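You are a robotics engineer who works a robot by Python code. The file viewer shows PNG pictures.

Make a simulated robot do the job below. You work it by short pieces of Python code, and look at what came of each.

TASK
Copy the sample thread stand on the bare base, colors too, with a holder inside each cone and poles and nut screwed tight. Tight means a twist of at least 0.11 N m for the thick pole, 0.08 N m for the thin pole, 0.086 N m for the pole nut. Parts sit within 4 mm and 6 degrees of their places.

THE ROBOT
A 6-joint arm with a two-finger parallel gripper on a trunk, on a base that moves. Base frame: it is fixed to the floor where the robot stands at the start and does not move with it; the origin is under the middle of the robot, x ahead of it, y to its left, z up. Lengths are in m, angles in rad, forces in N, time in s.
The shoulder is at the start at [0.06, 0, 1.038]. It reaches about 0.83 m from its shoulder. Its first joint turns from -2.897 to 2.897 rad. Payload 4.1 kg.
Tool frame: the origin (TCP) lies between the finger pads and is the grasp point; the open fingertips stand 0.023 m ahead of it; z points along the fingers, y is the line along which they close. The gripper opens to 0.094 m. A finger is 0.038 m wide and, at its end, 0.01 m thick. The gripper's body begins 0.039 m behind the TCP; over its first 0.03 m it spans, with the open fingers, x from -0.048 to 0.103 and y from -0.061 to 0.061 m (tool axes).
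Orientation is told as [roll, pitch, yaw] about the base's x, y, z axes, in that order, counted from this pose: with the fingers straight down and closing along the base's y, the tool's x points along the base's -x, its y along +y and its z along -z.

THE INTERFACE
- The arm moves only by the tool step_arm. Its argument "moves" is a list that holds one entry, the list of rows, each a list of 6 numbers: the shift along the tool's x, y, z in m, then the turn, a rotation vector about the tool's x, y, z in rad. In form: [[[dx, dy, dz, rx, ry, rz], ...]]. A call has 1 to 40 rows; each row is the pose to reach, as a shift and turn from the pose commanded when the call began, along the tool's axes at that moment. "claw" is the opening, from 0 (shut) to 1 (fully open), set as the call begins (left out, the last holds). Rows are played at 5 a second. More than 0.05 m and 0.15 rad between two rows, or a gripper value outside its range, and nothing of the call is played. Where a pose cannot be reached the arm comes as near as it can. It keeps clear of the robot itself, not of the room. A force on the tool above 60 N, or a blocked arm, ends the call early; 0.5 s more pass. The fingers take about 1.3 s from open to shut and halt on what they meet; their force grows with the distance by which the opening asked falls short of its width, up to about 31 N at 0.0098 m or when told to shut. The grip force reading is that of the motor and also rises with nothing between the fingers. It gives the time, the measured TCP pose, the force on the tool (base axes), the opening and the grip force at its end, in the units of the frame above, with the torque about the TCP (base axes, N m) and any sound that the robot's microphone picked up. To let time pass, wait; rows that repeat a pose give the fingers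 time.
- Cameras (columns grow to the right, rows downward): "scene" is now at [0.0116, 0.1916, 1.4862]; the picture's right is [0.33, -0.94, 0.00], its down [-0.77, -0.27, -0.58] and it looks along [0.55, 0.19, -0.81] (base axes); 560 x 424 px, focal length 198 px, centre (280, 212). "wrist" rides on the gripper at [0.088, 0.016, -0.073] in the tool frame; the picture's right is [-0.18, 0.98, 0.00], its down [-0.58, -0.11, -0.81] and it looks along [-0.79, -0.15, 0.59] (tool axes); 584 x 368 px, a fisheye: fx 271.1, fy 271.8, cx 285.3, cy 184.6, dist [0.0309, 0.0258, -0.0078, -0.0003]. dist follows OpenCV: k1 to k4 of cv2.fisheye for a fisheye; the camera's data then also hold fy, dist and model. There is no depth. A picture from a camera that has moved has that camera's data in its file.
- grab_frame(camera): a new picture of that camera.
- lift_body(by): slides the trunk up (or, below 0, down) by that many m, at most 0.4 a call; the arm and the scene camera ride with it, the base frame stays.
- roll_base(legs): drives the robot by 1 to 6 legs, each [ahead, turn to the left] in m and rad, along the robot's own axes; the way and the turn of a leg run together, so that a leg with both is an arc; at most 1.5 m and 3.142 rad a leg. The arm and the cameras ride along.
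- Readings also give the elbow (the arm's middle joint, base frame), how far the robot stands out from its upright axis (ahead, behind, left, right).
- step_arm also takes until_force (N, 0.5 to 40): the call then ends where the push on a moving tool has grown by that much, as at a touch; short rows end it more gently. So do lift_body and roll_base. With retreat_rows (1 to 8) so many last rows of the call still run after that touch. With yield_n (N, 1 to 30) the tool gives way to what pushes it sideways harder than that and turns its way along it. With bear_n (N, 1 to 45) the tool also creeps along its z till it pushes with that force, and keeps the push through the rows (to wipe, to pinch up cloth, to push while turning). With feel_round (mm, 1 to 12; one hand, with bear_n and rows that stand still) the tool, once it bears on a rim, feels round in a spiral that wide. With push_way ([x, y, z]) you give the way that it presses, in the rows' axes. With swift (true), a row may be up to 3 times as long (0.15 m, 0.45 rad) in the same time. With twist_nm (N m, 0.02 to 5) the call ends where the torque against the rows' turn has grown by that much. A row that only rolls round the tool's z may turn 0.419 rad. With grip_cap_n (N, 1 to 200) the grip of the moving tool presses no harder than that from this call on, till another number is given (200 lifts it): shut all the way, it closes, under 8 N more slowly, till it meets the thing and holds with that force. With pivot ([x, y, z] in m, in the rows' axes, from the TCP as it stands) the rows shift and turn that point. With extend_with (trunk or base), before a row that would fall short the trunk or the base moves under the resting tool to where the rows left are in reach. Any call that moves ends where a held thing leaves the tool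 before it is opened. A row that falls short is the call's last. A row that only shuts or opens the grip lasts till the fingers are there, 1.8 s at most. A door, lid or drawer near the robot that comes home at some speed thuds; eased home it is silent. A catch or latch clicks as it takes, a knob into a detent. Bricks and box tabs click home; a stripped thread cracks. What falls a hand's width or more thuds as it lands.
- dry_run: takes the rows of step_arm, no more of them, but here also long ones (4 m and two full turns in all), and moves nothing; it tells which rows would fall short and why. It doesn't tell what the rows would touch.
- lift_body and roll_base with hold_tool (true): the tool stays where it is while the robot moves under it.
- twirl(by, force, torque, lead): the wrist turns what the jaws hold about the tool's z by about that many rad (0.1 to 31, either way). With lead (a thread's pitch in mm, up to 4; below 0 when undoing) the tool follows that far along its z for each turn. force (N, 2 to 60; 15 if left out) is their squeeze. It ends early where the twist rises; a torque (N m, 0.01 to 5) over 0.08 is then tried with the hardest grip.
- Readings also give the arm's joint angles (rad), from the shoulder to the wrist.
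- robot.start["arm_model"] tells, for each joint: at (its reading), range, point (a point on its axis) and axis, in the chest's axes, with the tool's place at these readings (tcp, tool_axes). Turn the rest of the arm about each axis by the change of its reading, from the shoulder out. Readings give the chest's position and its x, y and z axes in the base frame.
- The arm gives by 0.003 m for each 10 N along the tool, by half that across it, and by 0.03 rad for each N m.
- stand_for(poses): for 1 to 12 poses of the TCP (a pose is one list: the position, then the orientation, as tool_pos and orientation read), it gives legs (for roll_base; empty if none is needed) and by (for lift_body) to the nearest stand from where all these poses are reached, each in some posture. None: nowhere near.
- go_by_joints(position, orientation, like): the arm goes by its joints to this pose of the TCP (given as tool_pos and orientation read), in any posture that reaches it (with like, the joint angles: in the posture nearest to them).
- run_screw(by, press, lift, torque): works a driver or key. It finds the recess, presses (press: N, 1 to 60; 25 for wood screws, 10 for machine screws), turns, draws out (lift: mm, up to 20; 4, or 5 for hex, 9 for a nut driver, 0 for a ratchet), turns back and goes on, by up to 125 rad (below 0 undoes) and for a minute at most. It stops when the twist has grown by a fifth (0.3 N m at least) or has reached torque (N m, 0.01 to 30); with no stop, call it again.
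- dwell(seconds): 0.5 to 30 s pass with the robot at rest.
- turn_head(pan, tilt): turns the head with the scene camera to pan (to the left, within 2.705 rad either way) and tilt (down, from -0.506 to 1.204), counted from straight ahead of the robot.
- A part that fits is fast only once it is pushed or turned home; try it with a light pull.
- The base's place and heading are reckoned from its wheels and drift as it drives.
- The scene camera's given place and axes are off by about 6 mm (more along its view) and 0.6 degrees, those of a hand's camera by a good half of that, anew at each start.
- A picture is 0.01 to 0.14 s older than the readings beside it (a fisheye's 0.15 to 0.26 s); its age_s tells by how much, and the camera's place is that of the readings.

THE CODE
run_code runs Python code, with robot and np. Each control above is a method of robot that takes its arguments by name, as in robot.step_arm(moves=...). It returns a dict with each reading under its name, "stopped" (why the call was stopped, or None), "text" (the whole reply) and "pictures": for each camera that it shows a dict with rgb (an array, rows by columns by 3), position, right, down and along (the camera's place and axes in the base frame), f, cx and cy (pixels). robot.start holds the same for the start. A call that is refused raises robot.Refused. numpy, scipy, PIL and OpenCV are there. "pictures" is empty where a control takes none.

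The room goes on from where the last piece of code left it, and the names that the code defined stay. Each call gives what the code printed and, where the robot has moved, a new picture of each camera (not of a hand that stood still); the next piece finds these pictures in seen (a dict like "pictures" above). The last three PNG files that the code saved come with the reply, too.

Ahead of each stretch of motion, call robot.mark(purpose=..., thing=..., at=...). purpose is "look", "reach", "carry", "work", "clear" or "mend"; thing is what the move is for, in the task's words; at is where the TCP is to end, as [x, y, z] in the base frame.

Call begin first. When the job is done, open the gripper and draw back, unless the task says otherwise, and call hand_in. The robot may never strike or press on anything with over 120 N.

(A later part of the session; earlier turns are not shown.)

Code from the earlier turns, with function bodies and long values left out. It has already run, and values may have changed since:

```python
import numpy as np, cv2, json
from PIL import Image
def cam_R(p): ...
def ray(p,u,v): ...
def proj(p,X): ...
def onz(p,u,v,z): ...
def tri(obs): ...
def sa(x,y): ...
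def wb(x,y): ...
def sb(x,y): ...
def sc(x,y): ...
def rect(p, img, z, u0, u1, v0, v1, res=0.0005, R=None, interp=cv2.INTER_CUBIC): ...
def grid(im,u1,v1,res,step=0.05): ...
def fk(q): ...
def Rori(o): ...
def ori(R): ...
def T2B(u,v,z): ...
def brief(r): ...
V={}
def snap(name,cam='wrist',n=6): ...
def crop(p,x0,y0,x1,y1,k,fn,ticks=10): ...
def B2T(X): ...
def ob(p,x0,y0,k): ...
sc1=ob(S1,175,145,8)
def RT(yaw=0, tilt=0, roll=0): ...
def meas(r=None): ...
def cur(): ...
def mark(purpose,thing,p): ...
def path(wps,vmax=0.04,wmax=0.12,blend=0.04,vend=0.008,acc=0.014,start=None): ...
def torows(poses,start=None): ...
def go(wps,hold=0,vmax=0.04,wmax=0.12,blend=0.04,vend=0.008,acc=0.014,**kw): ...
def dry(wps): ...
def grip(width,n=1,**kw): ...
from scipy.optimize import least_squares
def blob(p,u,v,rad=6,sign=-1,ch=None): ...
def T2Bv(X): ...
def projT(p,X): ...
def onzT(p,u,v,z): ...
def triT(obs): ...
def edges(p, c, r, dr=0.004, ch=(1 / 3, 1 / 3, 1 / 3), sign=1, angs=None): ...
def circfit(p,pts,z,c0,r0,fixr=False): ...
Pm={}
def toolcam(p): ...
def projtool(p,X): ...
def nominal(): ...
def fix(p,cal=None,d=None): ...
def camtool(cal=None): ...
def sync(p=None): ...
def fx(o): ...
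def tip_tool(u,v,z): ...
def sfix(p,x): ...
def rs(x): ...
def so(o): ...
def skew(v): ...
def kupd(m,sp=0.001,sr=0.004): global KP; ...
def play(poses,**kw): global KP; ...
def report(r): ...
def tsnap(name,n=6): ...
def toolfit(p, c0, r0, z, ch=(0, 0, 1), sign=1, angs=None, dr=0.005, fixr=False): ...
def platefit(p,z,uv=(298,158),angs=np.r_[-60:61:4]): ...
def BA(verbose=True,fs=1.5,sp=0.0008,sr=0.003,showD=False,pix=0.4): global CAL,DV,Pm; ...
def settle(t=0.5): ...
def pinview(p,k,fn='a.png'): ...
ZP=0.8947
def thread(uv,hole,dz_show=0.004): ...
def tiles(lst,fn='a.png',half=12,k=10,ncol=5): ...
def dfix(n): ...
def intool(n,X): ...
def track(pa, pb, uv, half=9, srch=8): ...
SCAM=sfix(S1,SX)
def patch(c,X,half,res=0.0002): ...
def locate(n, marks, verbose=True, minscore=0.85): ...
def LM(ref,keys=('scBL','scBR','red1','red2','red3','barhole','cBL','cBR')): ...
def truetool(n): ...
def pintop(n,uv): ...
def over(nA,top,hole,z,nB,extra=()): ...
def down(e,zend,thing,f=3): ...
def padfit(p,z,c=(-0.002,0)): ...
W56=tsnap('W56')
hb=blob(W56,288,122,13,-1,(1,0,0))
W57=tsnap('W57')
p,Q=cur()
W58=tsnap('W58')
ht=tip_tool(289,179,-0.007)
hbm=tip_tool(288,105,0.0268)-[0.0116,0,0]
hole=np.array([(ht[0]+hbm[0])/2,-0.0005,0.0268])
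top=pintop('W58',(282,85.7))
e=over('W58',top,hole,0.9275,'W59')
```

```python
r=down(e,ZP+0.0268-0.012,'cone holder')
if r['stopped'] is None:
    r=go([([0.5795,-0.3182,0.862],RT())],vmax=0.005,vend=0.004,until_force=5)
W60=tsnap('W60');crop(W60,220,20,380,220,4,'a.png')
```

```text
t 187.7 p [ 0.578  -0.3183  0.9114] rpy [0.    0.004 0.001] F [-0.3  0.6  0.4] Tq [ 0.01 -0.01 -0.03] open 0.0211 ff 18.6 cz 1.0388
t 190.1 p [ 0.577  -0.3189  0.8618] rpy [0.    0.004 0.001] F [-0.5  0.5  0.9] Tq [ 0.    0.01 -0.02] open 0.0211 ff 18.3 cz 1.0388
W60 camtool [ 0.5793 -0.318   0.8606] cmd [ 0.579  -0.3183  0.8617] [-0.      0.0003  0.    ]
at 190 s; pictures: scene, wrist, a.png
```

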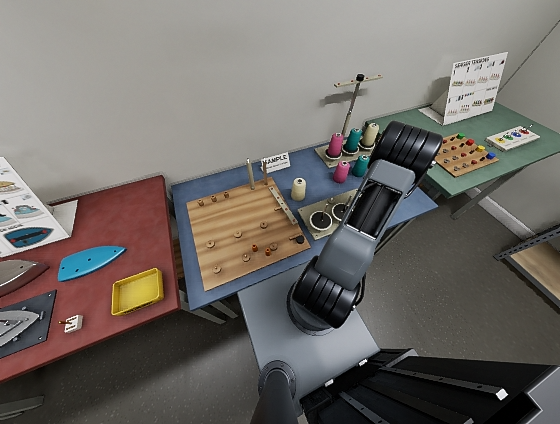

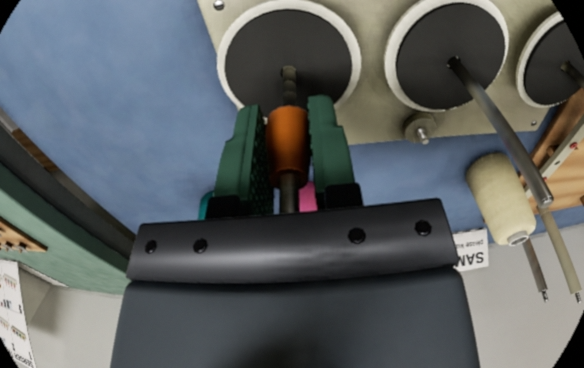

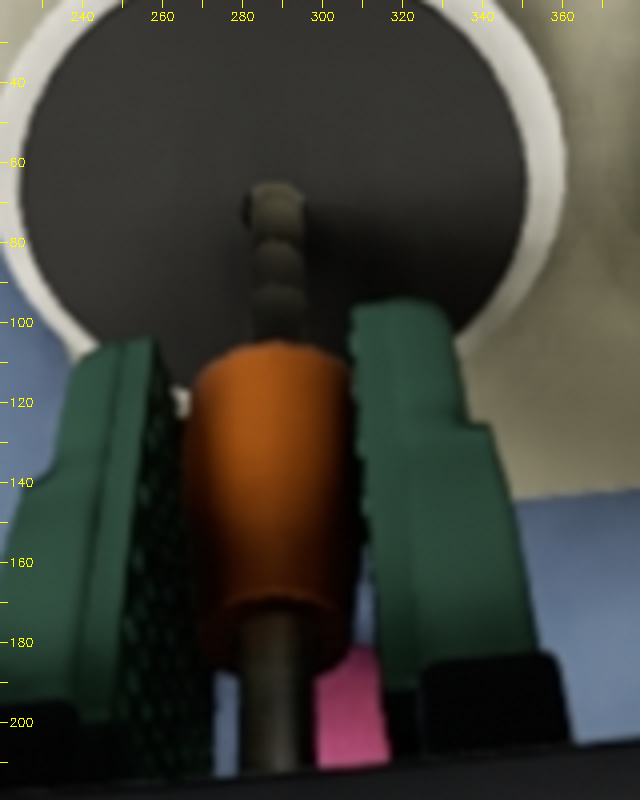

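```python
p,Q=cur();mark('clear','cone holder',[p[0],p[1],0.94])
grip(0.033,n=2)
W61=tsnap('W61');Image.fromarray(W61['rgb']).save('b.png')
print('pedestals',onzT(SCAM,*sc1(568,898)[1:],0.758),onzT(SCAM,*sc1(788,812)[1:],0.758))
mark('reach','cone holder',(0.585,0.196,0.775))
go([([p[0],p[1],0.955],RT()),((0.61,0.0,0.95),RT()),((0.585,0.196,0.88),RT()),((0.585,0.196,0.812),RT())],blend=0.035,vend=0.004)
settle()
W62=tsnap('W62')
crop(W62,130,0,450,200,4,'a.png')
```

```text
t 191.1 p [ 0.5768 -0.3189  0.8616] rpy [0.    0.004 0.001] F [ 0.4  0.8 -0.4] Tq [-0.02 -0.02  0.02] open 0.0332 ff 0.0 cz 1.0388
   > mean force: [-0.05, 0.04, -0.21]
W61 camtool [ 0.5792 -0.3179  0.8605] cmd [ 0.5787 -0.3183  0.8615] [-0.      0.0006  0.    ]
pedestals [0.5597 0.2412 0.758 ] [0.5593 0.1265 0.758 ]
t 195.4 p [0.5859 0.1974 0.813 ] rpy [ 0.001  0.001 -0.001] F [ 0.3 -0.6 -1.1] Tq [ 0.01  0.01 -0.06] open 0.0332 ff 0.1 cz 1.0388
t 195.9 p [0.5859 0.1974 0.8132] rpy [ 0.001  0.001 -0.001] F [-0.3  0.3 -0.5] Tq [-0.02  0.01 -0.03] open 0.0332 ff 0.0 cz 1.0388
   > mean force: [0.05, -0.08, -0.57]
W62 camtool [0.5873 0.1967 0.8115] cmd [0.5862 0.1969 0.8125] [ 0.      0.0001 -0.0002]
at 196 s; pictures: scene, wrist, b.png, a.png
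```

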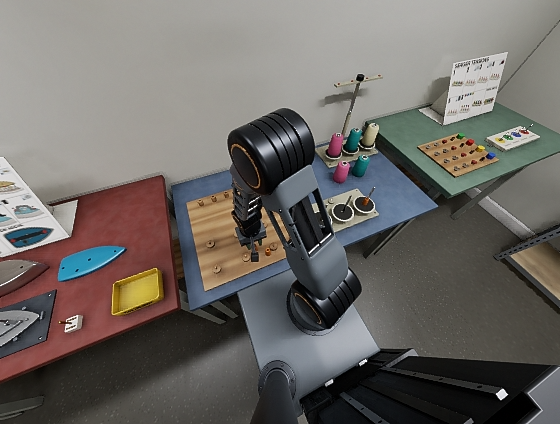

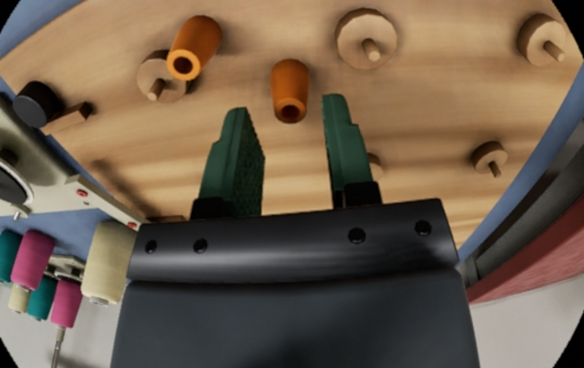

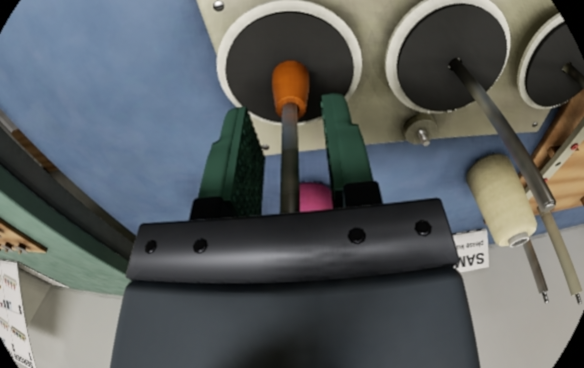

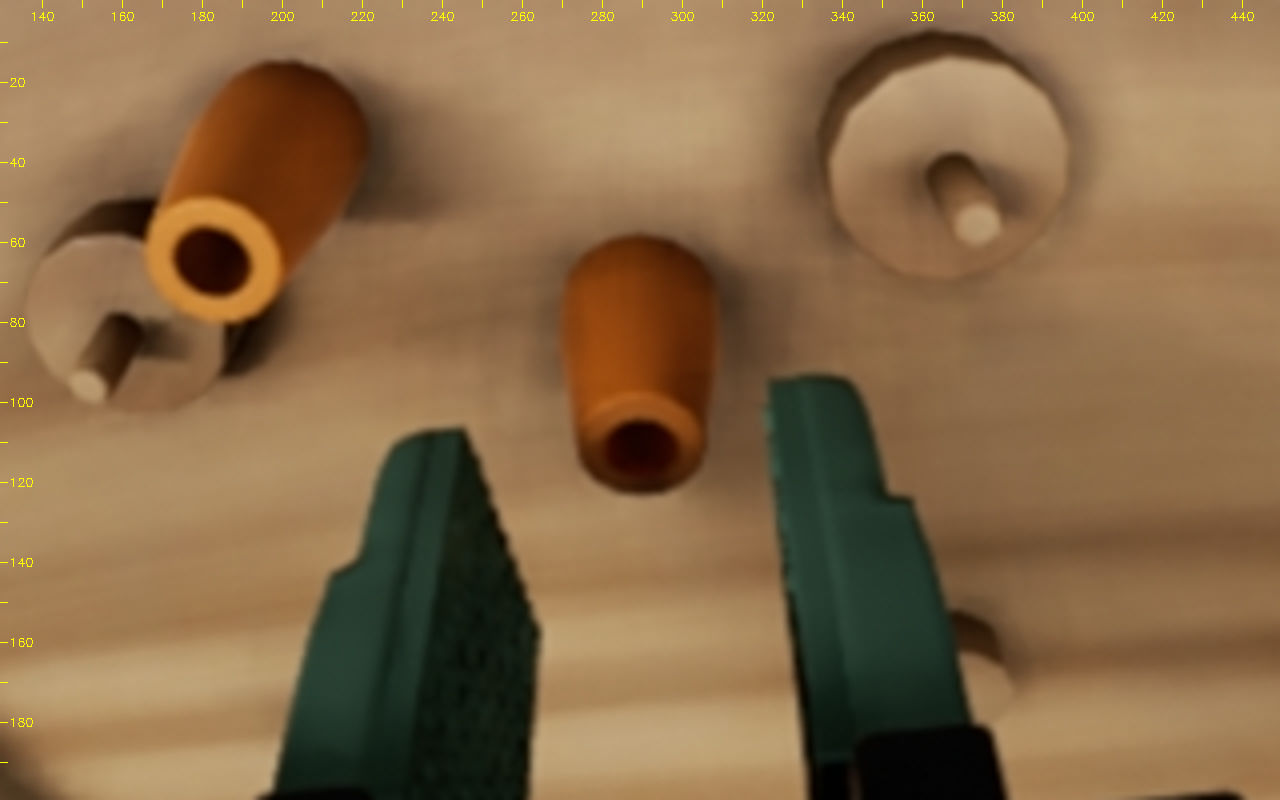

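```python
p,Q=cur()
h1=tip_tool(289.7,111,p[2]-0.782);h2=tip_tool(182.4,64.3,p[2]-0.782)
print('h1',h1,p+Q@h1,'h2',h2,p+Q@h2)
zp=p[2]-0.758
for n,pts in(('ped2',[(336.3,40),(396.5,38),(367,13.5),(365,69)]),('ped3',[(136,78),(155,58),(164,102),(185,88)])):
    X=np.array([tip_tool(u,v,zp) for u,v in pts]);o_=least_squares(lambda x:np.linalg.norm(X[:,:2]-x[:2],axis=1)-x[2],[*X[:,:2].mean(0),0.016]);print(n,o_.x,p+Q@np.r_[o_.x[:2],zp])
```

```text
h1 [0.0052 0.001  0.0305] [0.5809 0.198  0.782 ] h2 [ 0.0416 -0.0402  0.0305] [0.5445 0.1567 0.782 ]
ped2 [0.0249 0.044  0.0157] [0.5613 0.241  0.758 ]
ped3 [ 0.0249 -0.0707  0.0153] [0.5613 0.1263 0.758 ]
at 196 s; pictures: none, as the robot has not moved
```

```python
p,Q=cur()
a=p+[0.0005,0.0014,0]
go([(a-[0,0,0.012],RT()),([a[0],a[1],0.775],RT())],vmax=0.01,vend=0.004,acc=0.005,claw=0.029/0.094,blend=0.005)
grip(0.014,n=2)
W63=tsnap('W63')
mark('carry','cone holder',(0.586,-0.2085,0.862))
p,Q=cur()
go([(p+[0,0,0.08],RT()),((0.64,0.06,0.94),RT()),((0.635,-0.17,0.945),RT()),((0.604,-0.2085,0.930),RT())],blend=0.04,acc=0.008,vend=0.004)
settle()
W64=tsnap('W64');crop(W64,240,60,340,200,7,'a.png',5)
locate('W64',LM('W28'));print(truetool('W64')[0])
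```

```text
t 197.2 p [0.5861 0.1985 0.775 ] rpy [ 0.001  0.001 -0.001] F [ 0.1 -0.1 -0.5] Tq [ 0.03 -0.02  0.  ] open 0.029 ff 0.1 cz 1.0388
t 198.6 p [0.5859 0.1982 0.775 ] rpy [ 0.001  0.001 -0.001] F [-0.1 -0.7 -0.2] Tq [ 0.01 -0.03 -0.01] open 0.0212 ff 19.1 cz 1.0388
   > mean force: [0.12, 0.15, -0.16]
W63 camtool [0.5858 0.1976 0.7741] cmd [0.5863 0.1982 0.7748] [-0.0001  0.0001 -0.    ]
t 202.7 p [ 0.6032 -0.2069  0.9321] rpy [-0.     0.002 -0.   ] F [-0.3  1.  -0.5] Tq [ 0.01 -0.03  0.02] open 0.0212 ff 18.9 cz 1.0388
t 203.2 p [ 0.6032 -0.2068  0.9321] rpy [ 0.     0.001 -0.001] F [0.3 0.1 0. ] Tq [-0.03 -0.   -0.03] open 0.0212 ff 18.8 cz 1.0388
   > mean force: [-0.05, -0.14, -0.05]
W64 camtool [ 0.6034 -0.2088  0.932 ] cmd [ 0.6034 -0.2077  0.9317] [-0.0003  0.0001 -0.0001]
W64 D [ 0.3 -0.1  1.1  0.5  0.6  0.1] [('scBL', 0.97, 0.1), ('scBR', 0.99, 0.1), ('red1', 1.0, 0.1), ('red2', 0.99, 0.1), ('red3', 0.99, 0.1), ('barhole', 0.99, 0.2), ('cBL', 0.99, 0.2), ('cBR', 1.0, 0.0)]
[ 0.6031 -0.2089  0.9309]
at 203 s; pictures: scene, wrist, a.png
```

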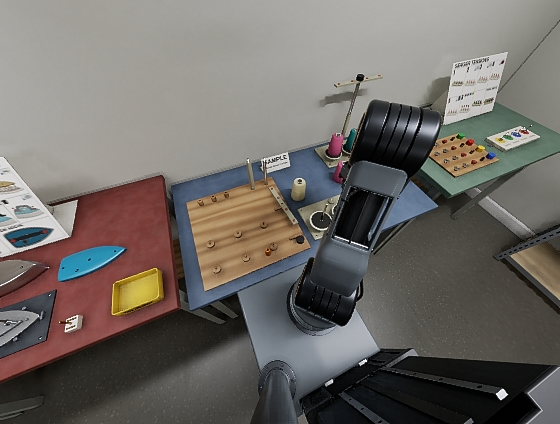

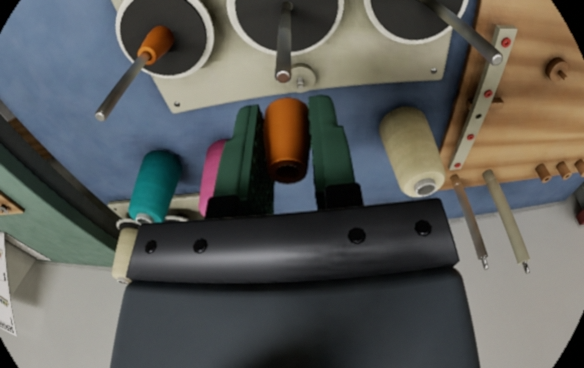

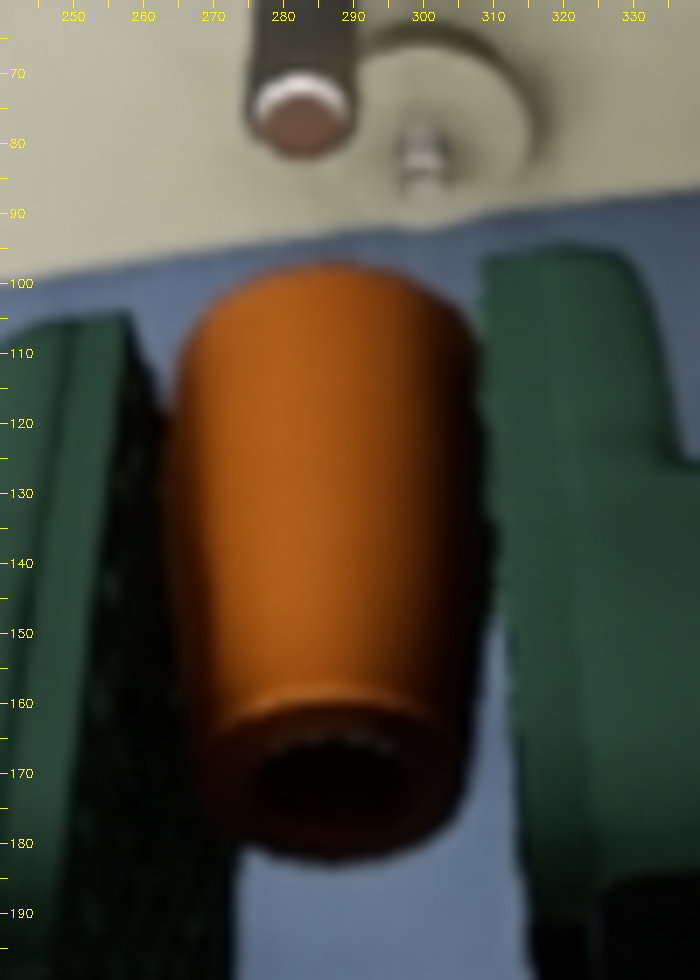

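```python
ht=tip_tool(287.3,170.8,-0.007);hbm=tip_tool(287,96.7,0.0268)-[0.0116,0,0];print(ht,hbm)
hole=np.array([(ht[0]+hbm[0])/2,-0.0004,0.0268])
top=pintop('W64',(282.5,77.2));print(top)
e=over('W64',top,hole,0.9275,'W65')
r=down(e,ZP+0.0268-0.012,'cone holder')
if r['stopped'] is None:
    r=go([([0.5808+hole[0],-0.2082,0.862],RT())],vmax=0.005,vend=0.004,until_force=5)
W66=tsnap('W66');crop(W66,220,20,380,220,4,'a.png')
```

```text
[ 0.0053 -0.0001 -0.007 ] [0.0049 0.0018 0.0268]
[ 0.5817 -0.2085  0.8947]
t 204.0 p [ 0.5881 -0.2066  0.9264] rpy [ 0.    -0.001 -0.001] F [-0.7 -0.6 -0.9] Tq [ 0.02  0.   -0.01] open 0.0212 ff 18.9 cz 1.0388
t 204.5 p [ 0.5883 -0.2066  0.9265] rpy [ 0.     0.001 -0.001] F [-0.3  0.5  0.3] Tq [ 0.02 -0.02  0.01] open 0.0212 ff 18.9 cz 1.0388
   > mean force: [0.0, 0.27, -0.27]
W65 camtool [ 0.5885 -0.209   0.9265] cmd [ 0.5877 -0.2071  0.9274] [ 0. -0. -0.]
W65 D [ 0.7  0.6  0.2  0.1  1.5 -1. ] [('scBL', 0.98, 0.0), ('scBR', 0.99, 0.0), ('red1', 0.99, 0.1), ('red2', 0.98, 0.2), ('red3', 0.99, 0.1), ('barhole', 0.99, 0.0), ('cBL', 0.99, 0.2), ('cBR', 1.0, 0.0)]
true tool [ 0.5878 -0.2084  0.9262] top minus hole [-0.001   0.0003 -0.0047]
t 206.4 p [ 0.5857 -0.2073  0.9095] rpy [ 0.     0.001 -0.001] F [-0.4 -0.4 -0.1] Tq [-0.01  0.03 -0.02] open 0.0212 ff 19.4 cz 1.0388
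t 208.8 p [ 0.586  -0.2087  0.8612] rpy [ 0.     0.001 -0.001] F [-0.1 -0.1 -0.2] Tq [-0.01  0.01 -0.01] open 0.0212 ff 19.0 cz 1.0388
W66 camtool [ 0.5868 -0.2091  0.8607] cmd [ 0.5861 -0.2084  0.8616] [-0.0001  0.     -0.    ]
at 209 s; pictures: scene, wrist, a.png
```

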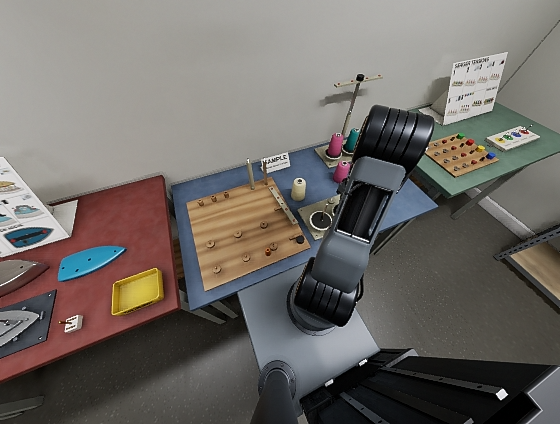

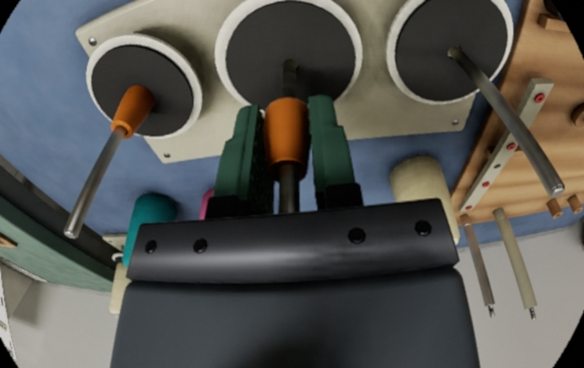

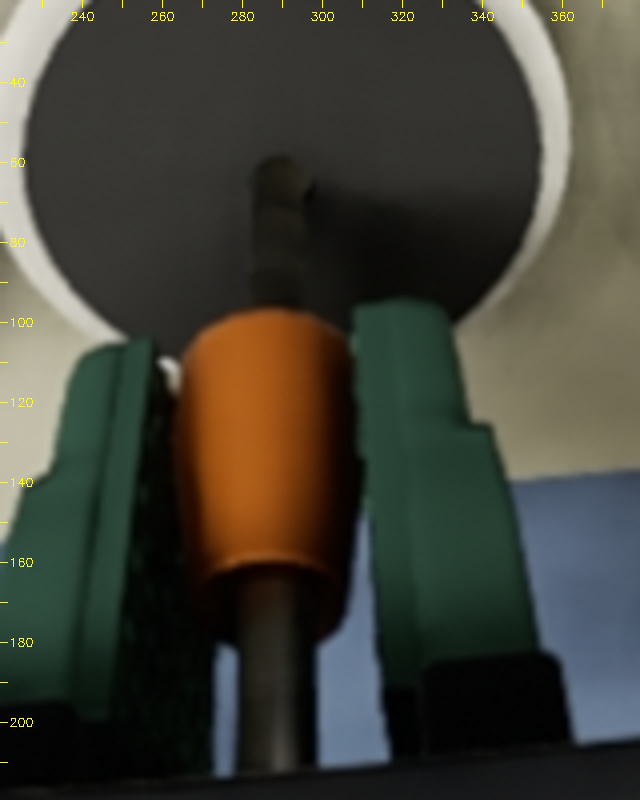

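```python
p,Q=cur();mark('clear','cone holder',[p[0],p[1],0.94])
grip(0.031,n=2)
W67=tsnap('W67');Image.fromarray(W67['rgb']).save('b.png')
ps=np.radians(-55);g2=np.array([0.5445,0.1567,0])-0.003*np.array([np.cos(ps),np.sin(ps),0])
wp=[([p[0],p[1],0.955],RT()),((0.59,0.03,0.95),RT(ps*0.5)),(g2+[0,0,0.88],RT(ps)),(g2+[0,0,0.812],RT(ps))]
dry(wp+[(g2+[0,0,0.775],RT(ps))])
```

```text
t 209.8 p [ 0.5859 -0.2087  0.8614] rpy [ 0.     0.001 -0.001] F [0.5 0.6 0.3] Tq [-0.    0.02  0.01] open 0.0313 ff 0.1 cz 1.0388
   > mean force: [0.17, -0.19, -0.17]
W67 camtool [ 0.5868 -0.209   0.8608] cmd [ 0.5861 -0.2086  0.8615] [-0.0002  0.0001 -0.0001]
would fall short: row 14, 15 (row 14: joint 3 at its end (1 is at the shoulder); short by 0.011 m and 0.035 rad; another posture of the arm reaches the last pose; with extend_with the robot looks for a place from which the rows are in reach)
at 210 s; pictures: scene, wrist, b.png
```

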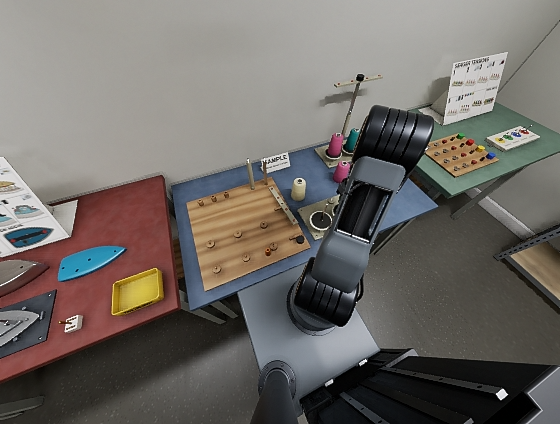

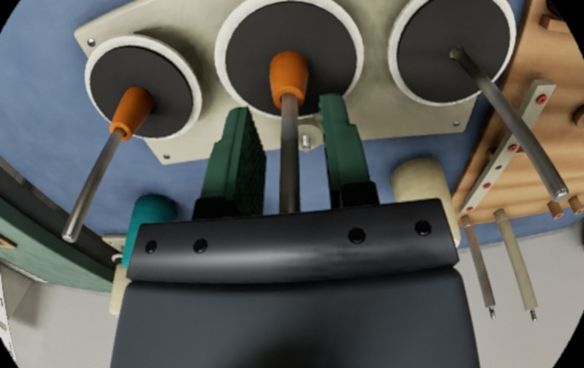

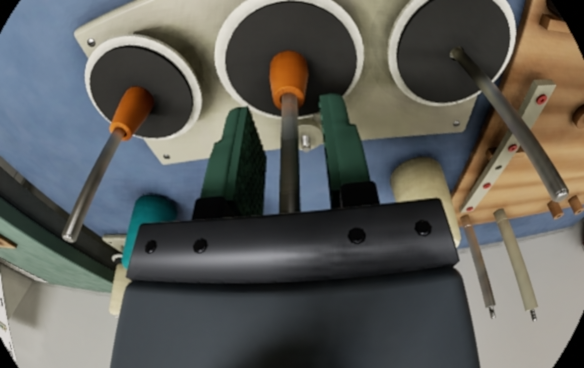

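```python
g2=np.array([0.5445,0.1567,0])-0.002*np.array([np.cos(ps),np.sin(ps),0])
wp=[([p[0],p[1],0.955],RT()),((0.61,0.03,0.95),RT(ps*0.5)),(g2+[0.025,0.004,0.87],RT(ps)),(g2+[0.005,0.001,0.815],RT(ps)),(g2+[0,0,0.798],RT(ps))]
dry(wp+[(g2+[0,0,0.775],RT(ps))])
```

```text
every row is in reach
at 210 s; pictures: scene, wrist
```

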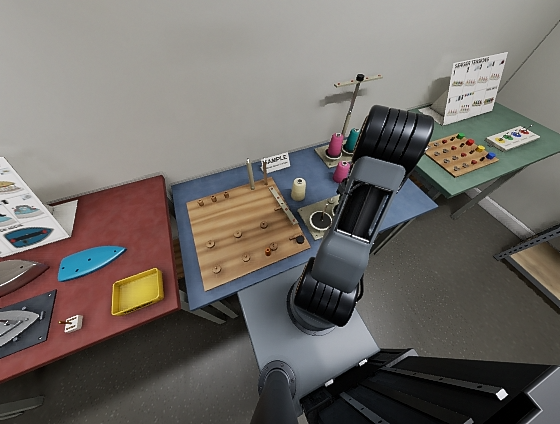

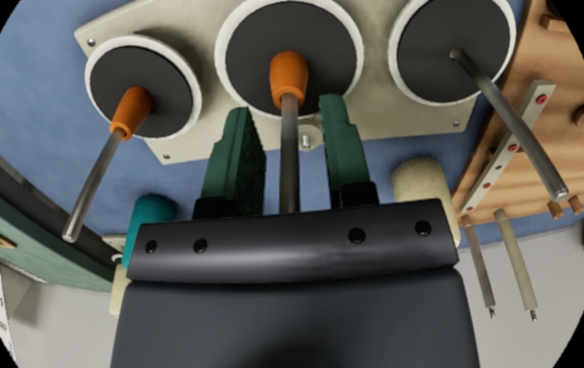

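```python
mark('reach','cone holder',g2+[0,0,0.775])
go(wp[:3]+[(g2+[0.004,0.001,0.812],RT(ps))],blend=0.035,vend=0.004)
settle()
W68=tsnap('W68')
crop(W68,130,0,450,200,4,'a.png')
```

```text
t 213.7 p [0.5482 0.1579 0.8119] rpy [-0.003  0.005 -0.959] F [-0.1  0.7  0.3] Tq [-0.03  0.01  0.  ] open 0.0313 ff 0.1 cz 1.0388
t 214.2 p [0.5481 0.158  0.8117] rpy [-0.003  0.005 -0.959] F [ 0.3  0.3 -0.2] Tq [-0.   -0.01  0.04] open 0.0313 ff 0.1 cz 1.0388
   > mean force: [0.0, -0.27, -0.01]
W68 camtool [0.5486 0.1569 0.813 ] cmd [0.5481 0.158  0.8122] [-0.0004  0.0004 -0.9599]
at 214 s; pictures: scene, wrist, a.png
```

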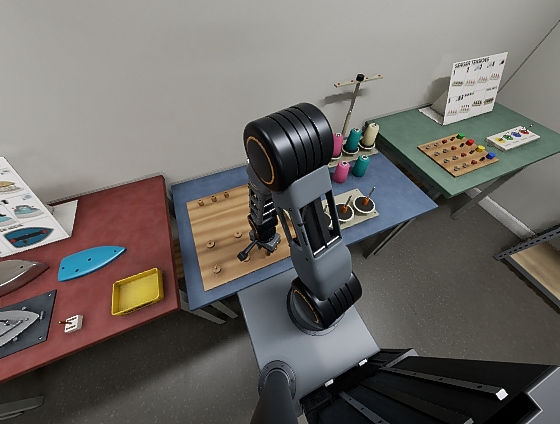

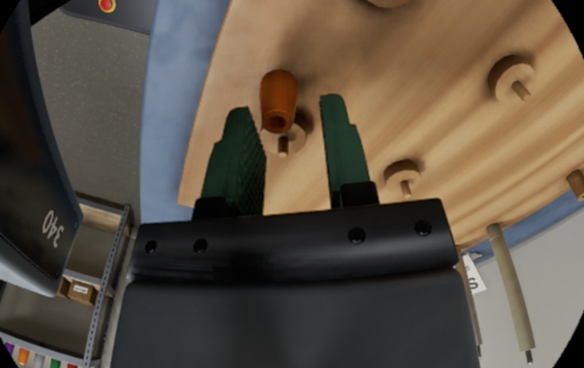

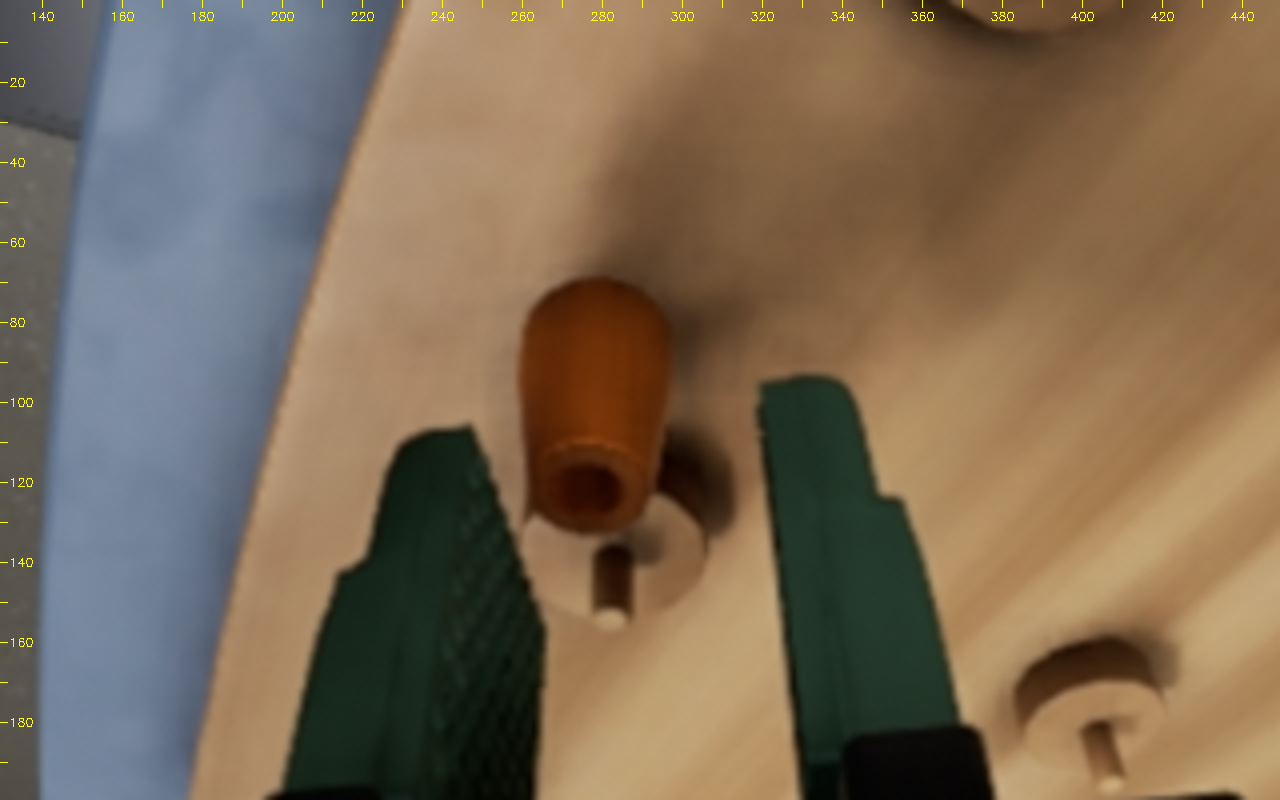

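```python
p,Q=cur();h2=tip_tool(277.2,121.2,p[2]-0.782);print(h2,p+Q@h2)
a=p+Q@np.array([h2[0]+0.002,h2[1]+0.0004,0]);print(a)
wp=[([a[0]+0.001,a[1],0.799],RT(ps)),([a[0],a[1],0.79],RT(ps)),([a[0],a[1],0.775],RT(ps))]
r=go(wp,vmax=0.008,vend=0.004,acc=0.004,blend=0.004)
if r['stopped'] is None:
    grip(0.014,n=2)
    W69=tsnap('W69')
    mark('carry','cone holder',(0.58,-0.099,0.862))
    p,Q=cur()
    wp=[(p+[0.001,0,0.02],RT(ps)),(p+[0.035,0,0.08],RT(ps*0.8)),((0.63,0.05,0.935),RT(ps*0.3)),((0.63,-0.07,0.945),RT()),((0.597,-0.099,0.930),RT())]
    go(wp,blend=0.03,acc=0.006,vend=0.004)
    settle()
    W70=tsnap('W70');crop(W70,240,60,340,200,7,'a.png',5)
    locate('W70',LM('W64'));print(truetool('W70')[0])
```

```text
[ 0.0001 -0.0063  0.0302] [0.5428 0.1545 0.782 ]
[0.542  0.1564 0.8122]
t 215.8 p [0.5412 0.1584 0.776 ] rpy [-0.003  0.003 -0.959] F [ 0.2  0.3 -0.3] Tq [ 0.01 -0.03  0.02] open 0.0313 ff 0.0 cz 1.0388
t 216.7 p [0.5412 0.1586 0.7758] rpy [ 0.002 -0.004 -0.956] F [0.6 1.1 0. ] Tq [0.02 0.04 0.02] open 0.0206 ff 19.6 cz 1.0388
   > mean force: [0.31, 0.08, -0.02]
W69 camtool [0.5422 0.1568 0.7759] cmd [0.5418 0.1572 0.7755] [ 0.     -0.0001 -0.9597]
t 220.5 p [ 0.5965 -0.0989  0.9289] rpy [-0.002  0.002 -0.003] F [-0.3 -0.6  0.2] Tq [ 0.01 -0.04 -0.02] open 0.0206 ff 19.6 cz 1.0388
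t 221.0 p [ 0.5966 -0.0986  0.9289] rpy [-0.002  0.002 -0.003] F [-0.2  0.6  0.4] Tq [ 0.02 -0.05 -0.03] open 0.0206 ff 19.5 cz 1.0388
   > mean force: [-0.12, 0.17, 0.28]
W70 camtool [ 0.5974 -0.0988  0.9295] cmd [ 0.5969 -0.0988  0.9294] [-0.0001  0.0002 -0.0003]
W70 D [ 0.3 -0.5  0.7 -0.5  0.6  0.8] [('scBL', 0.89, 0.4), ('red1', 0.94, 0.3), ('red2', 0.97, 0.3), ('red3', 0.98, 0.1), ('barhole', 0.99, 0.3), ('cBL', 0.96, 0.4), ('cBR', 0.85, 2.0)]
[ 0.597  -0.0993  0.9288]
at 221 s; pictures: scene, wrist, a.png
```

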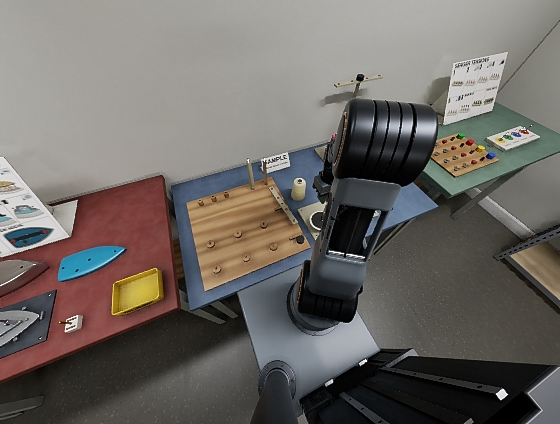

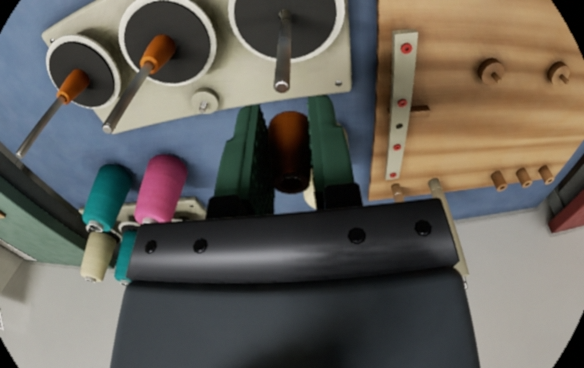

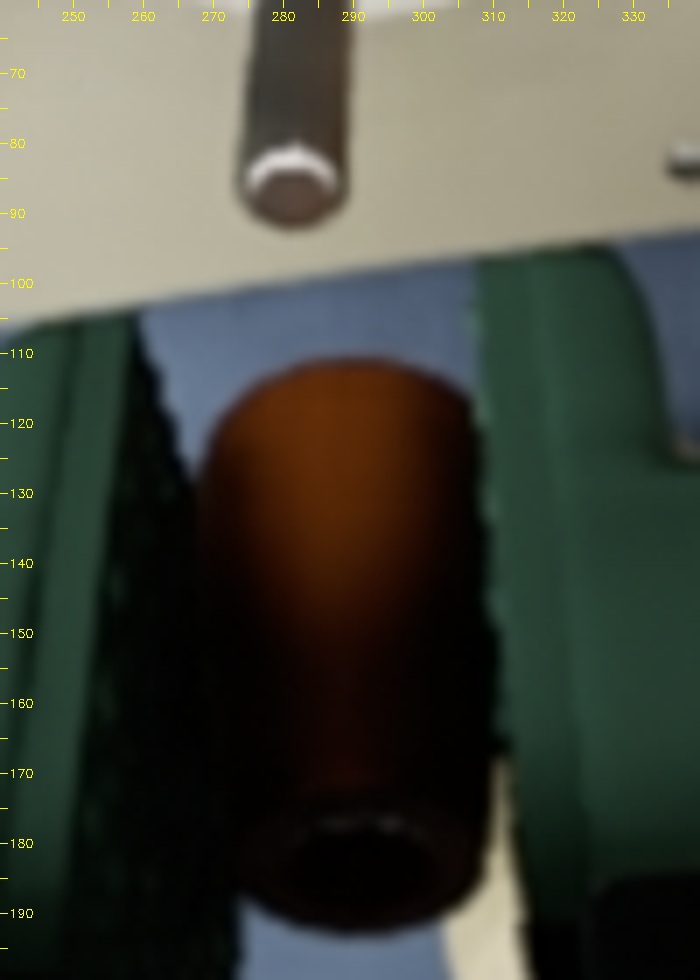

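```python
ht=tip_tool(290.7,182.3,-0.0063);hbm=tip_tool(289.7,110.3,0.0275)-[0.0116,0,0];print(ht,hbm)
hole=np.array([(ht[0]+hbm[0]*2)/3,-0.0002,0.0275])
top=pintop('W70',(281.3,87.3));print(top)
e=over('W70',top,hole,0.9285,'W71')
r=down(e,ZP+0.0275-0.012,'cone holder')
if r['stopped'] is None:
    r=go([([0.582+hole[0],-0.0985,0.862],RT())],vmax=0.005,vend=0.004,until_force=5)
W72=tsnap('W72');crop(W72,220,20,380,220,4,'a.png')
```

```text
[-0.0034 -0.0002 -0.0063] [-0.0036  0.0015  0.0275]
[ 0.5797 -0.1001  0.8947]
t 222.0 p [ 0.5757 -0.0988  0.9303] rpy [-0.002  0.002 -0.003] F [-0.3 -0.6 -0.7] Tq [-0.   -0.01 -0.01] open 0.0206 ff 20.0 cz 1.0388
t 222.5 p [ 0.5759 -0.0988  0.9304] rpy [-0.002  0.002 -0.003] F [-0.3 -0.1 -0.2] Tq [-0.01 -0.02  0.01] open 0.0206 ff 19.6 cz 1.0388
   > mean force: [0.0, -0.02, 0.2]
W71 camtool [ 0.5754 -0.0977  0.9293] cmd [ 0.5759 -0.0989  0.9295] [-0.0002  0.0002 -0.0002]
W71 D [-0.5 -0.8  1.   0.6  0.8  2.4] [('scBL', 0.98, 0.1), ('red1', 0.95, 0.1), ('red2', 0.99, 0.2), ('red3', 0.99, 0.1), ('barhole', 0.99, 0.1), ('cBL', 0.99, 0.2)]
true tool [ 0.5758 -0.0988  0.9283] top minus hole [ 0.0005 -0.0011 -0.0061]
t 224.4 p [ 0.5776 -0.099   0.9103] rpy [-0.002  0.002 -0.003] F [ 0.3 -0.2  0.2] Tq [ 0.02  0.02 -0.03] open 0.0206 ff 19.9 cz 1.0388
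t 226.9 p [ 0.5777 -0.0995  0.8624] rpy [-0.002  0.002 -0.003] F [-0.3 -0.2  0.7] Tq [ 0.02 -0.01 -0.04] open 0.0206 ff 19.2 cz 1.0388
W72 camtool [ 0.5783 -0.0989  0.8619] cmd [ 0.5783 -0.0987  0.8621] [-0.0001  0.0001 -0.0002]
at 227 s; pictures: scene, wrist, a.png
```

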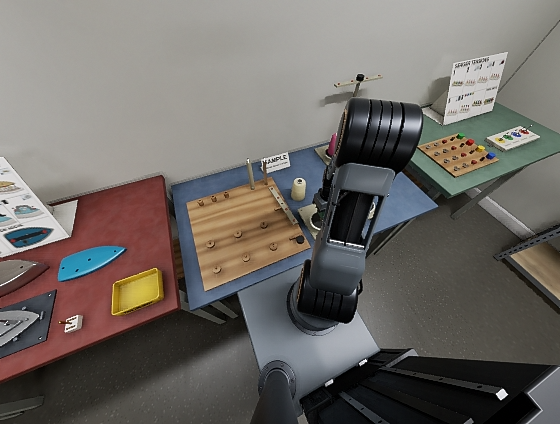

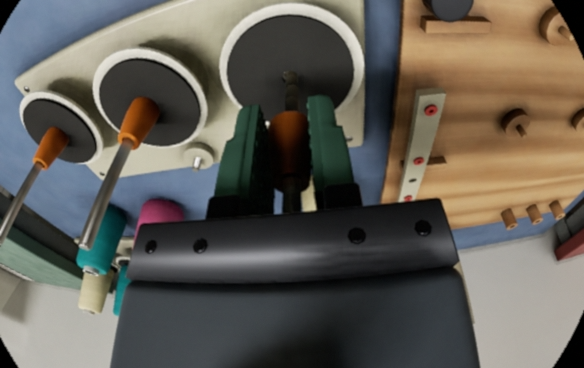

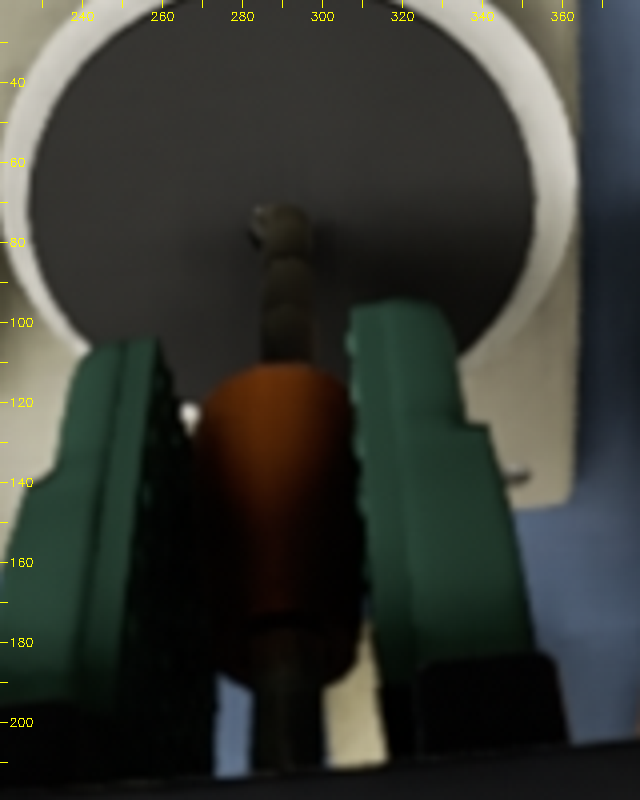

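```python
p,Q=cur();mark('clear','cone holder',[p[0],p[1],0.94])
grip(0.034,n=2)
W73=tsnap('W73')
def draw(c,circles,box,k,fn=None,extra=None):
    x0,y0,x1,y1=box;im=crop(c,x0,y0,x1,y1,k,'tmp.bmp')
    for ctr,r_,col in circles:
        a=np.radians(np.arange(0,361,6));X=np.array(ctr)+r_*np.stack([np.cos(a),np.sin(a),0*a],-1);uv=(projT(c,X)-[x0,y0]+.5)*k
        for q in uv.astype(int): cv2.circle(im,tuple(map(int,q)),1,col,-1)
    if fn: Image.fromarray(im).save(fn)
    return im
Pm['pink']=np.array([0.7878,-0.3357,0.846]);Pm['teal']=np.array([0.7841,-0.4507,0.846]);Pm['cream']=Pm['creamtop'].copy()
def cone(c): return [((c[0],c[1],0.739),0.031,(0,255,0)),((c[0],c[1],0.841),0.0225,(255,255,0)),((c[0],c[1],0.846),0.011,(255,0,0))]
draw(dfix('W70'),cone(Pm['pink'])+cone(Pm['teal']),(70,140,210,290),8,'a.png')
draw(dfix('W58'),cone(Pm['cream']),(440,95,540,205),9,'b.png')
```

```text
t 227.9 p [ 0.5773 -0.0993  0.8622] rpy [-0.002  0.002 -0.003] F [-0.1 -0.3 -0.5] Tq [ 0.01 -0.    0.02] open 0.0338 ff 0.1 cz 1.0388
   > mean force: [0.29, 0.0, -0.19]
W73 camtool [ 0.5779 -0.0988  0.8617] cmd [ 0.5781 -0.0988  0.862 ] [-0.0001  0.0002 -0.0004]
at 228 s; pictures: scene, wrist, a.png, b.png
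```

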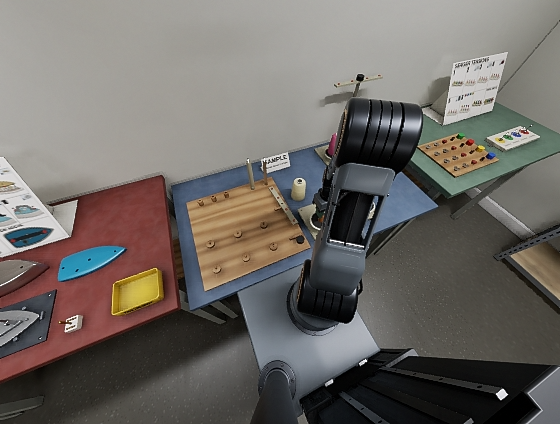

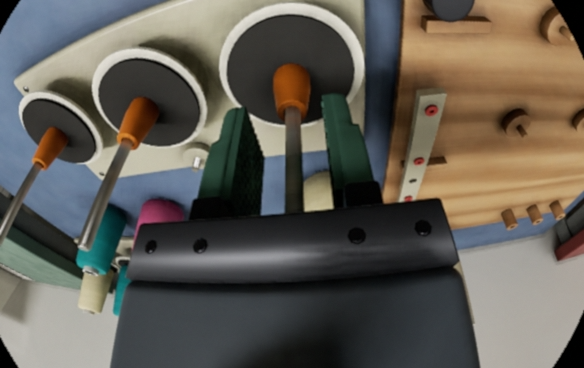

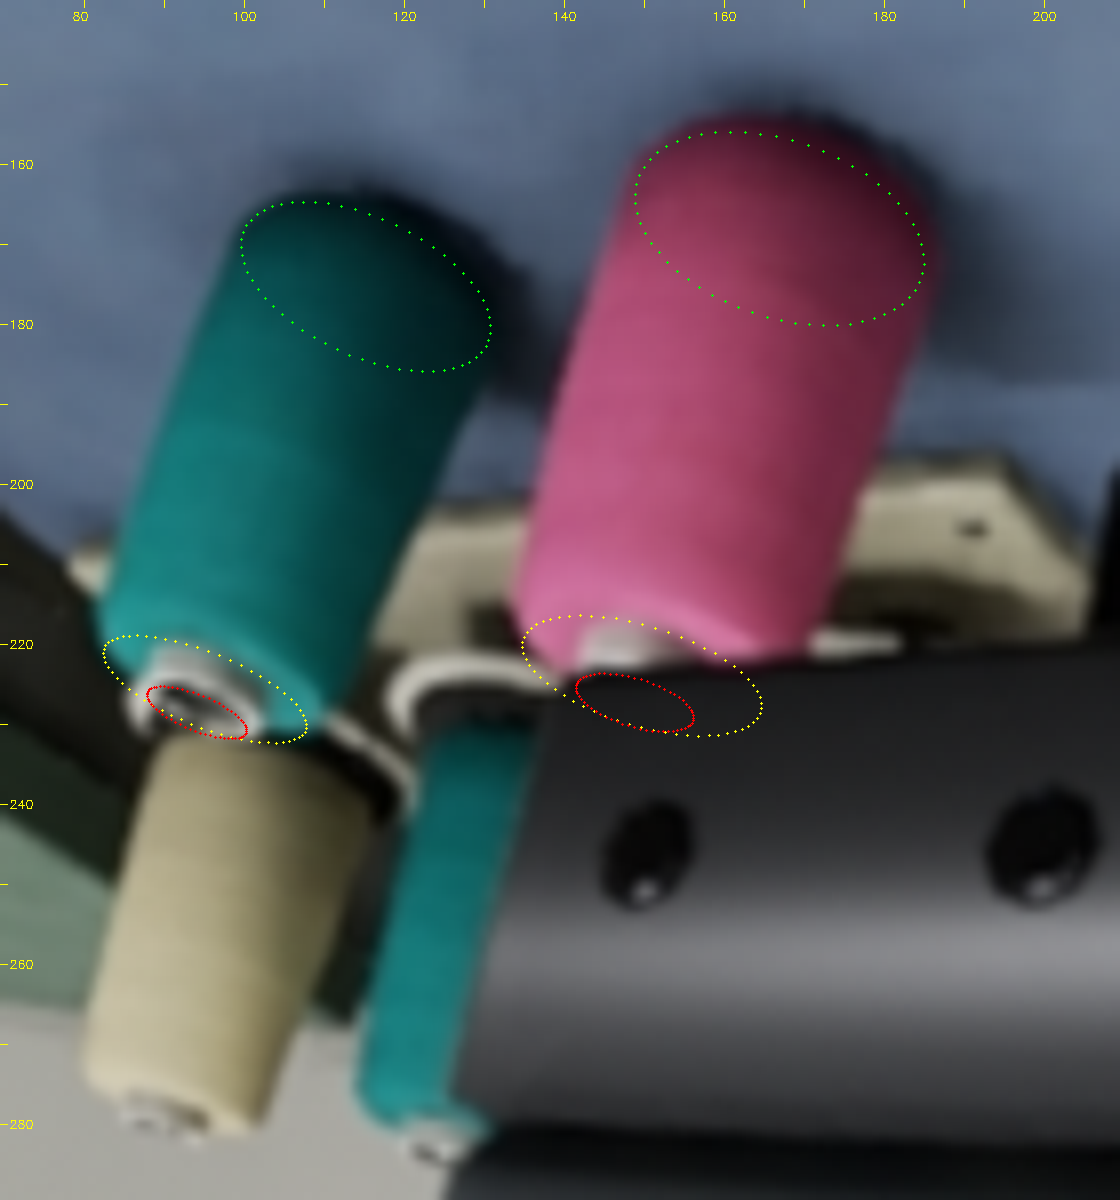

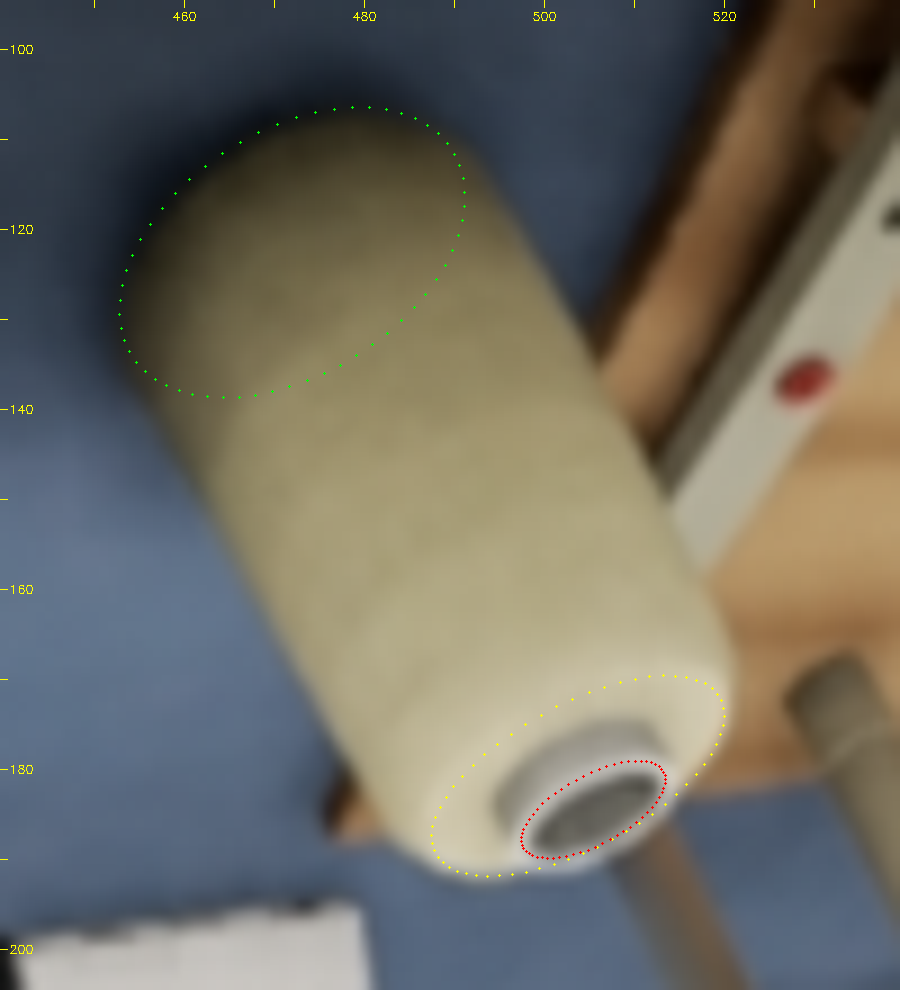

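```python
tp=np.radians(12);Qp=RT(0,tp);gp=np.array([0.785,-0.333,0.825])
print(Qp[:,2])
p,Q=cur()
wp=[([p[0],p[1],0.955],RT()),((0.72,-0.26,0.945),RT(0,tp*0.8)),(gp-Qp[:,2]*0.062,Qp)]
dry(wp+[(gp,Qp)])
mark('reach','pink cone',gp)
go(wp,blend=0.035,vend=0.004,claw=0.08/0.094)
settle()
W74=tsnap('W74');crop(W74,150,20,450,230,4,'a.png')
```

```text
[ 0.2079  0.     -0.9781]
every row is in reach
t 231.0 p [ 0.7711 -0.3339  0.8851] rpy [ 0.005 -0.209  0.004] F [-0.9  0.2 -0.2] Tq [ 0.04 -0.01 -0.02] open 0.0801 ff 0.0 cz 1.0388
t 231.5 p [ 0.7711 -0.3338  0.8852] rpy [ 0.003 -0.211  0.004] F [ 0.1 -0.   0.3] Tq [0.03 0.01 0.01] open 0.0801 ff 0.0 cz 1.0388
   > mean force: [-0.37, 0.46, 0.42]
W74 camtool [ 0.772  -0.332   0.8857] cmd [ 0.7716 -0.3331  0.8854] [ 0.0003 -0.2095  0.0003]
at 231 s; pictures: scene, wrist, a.png
```

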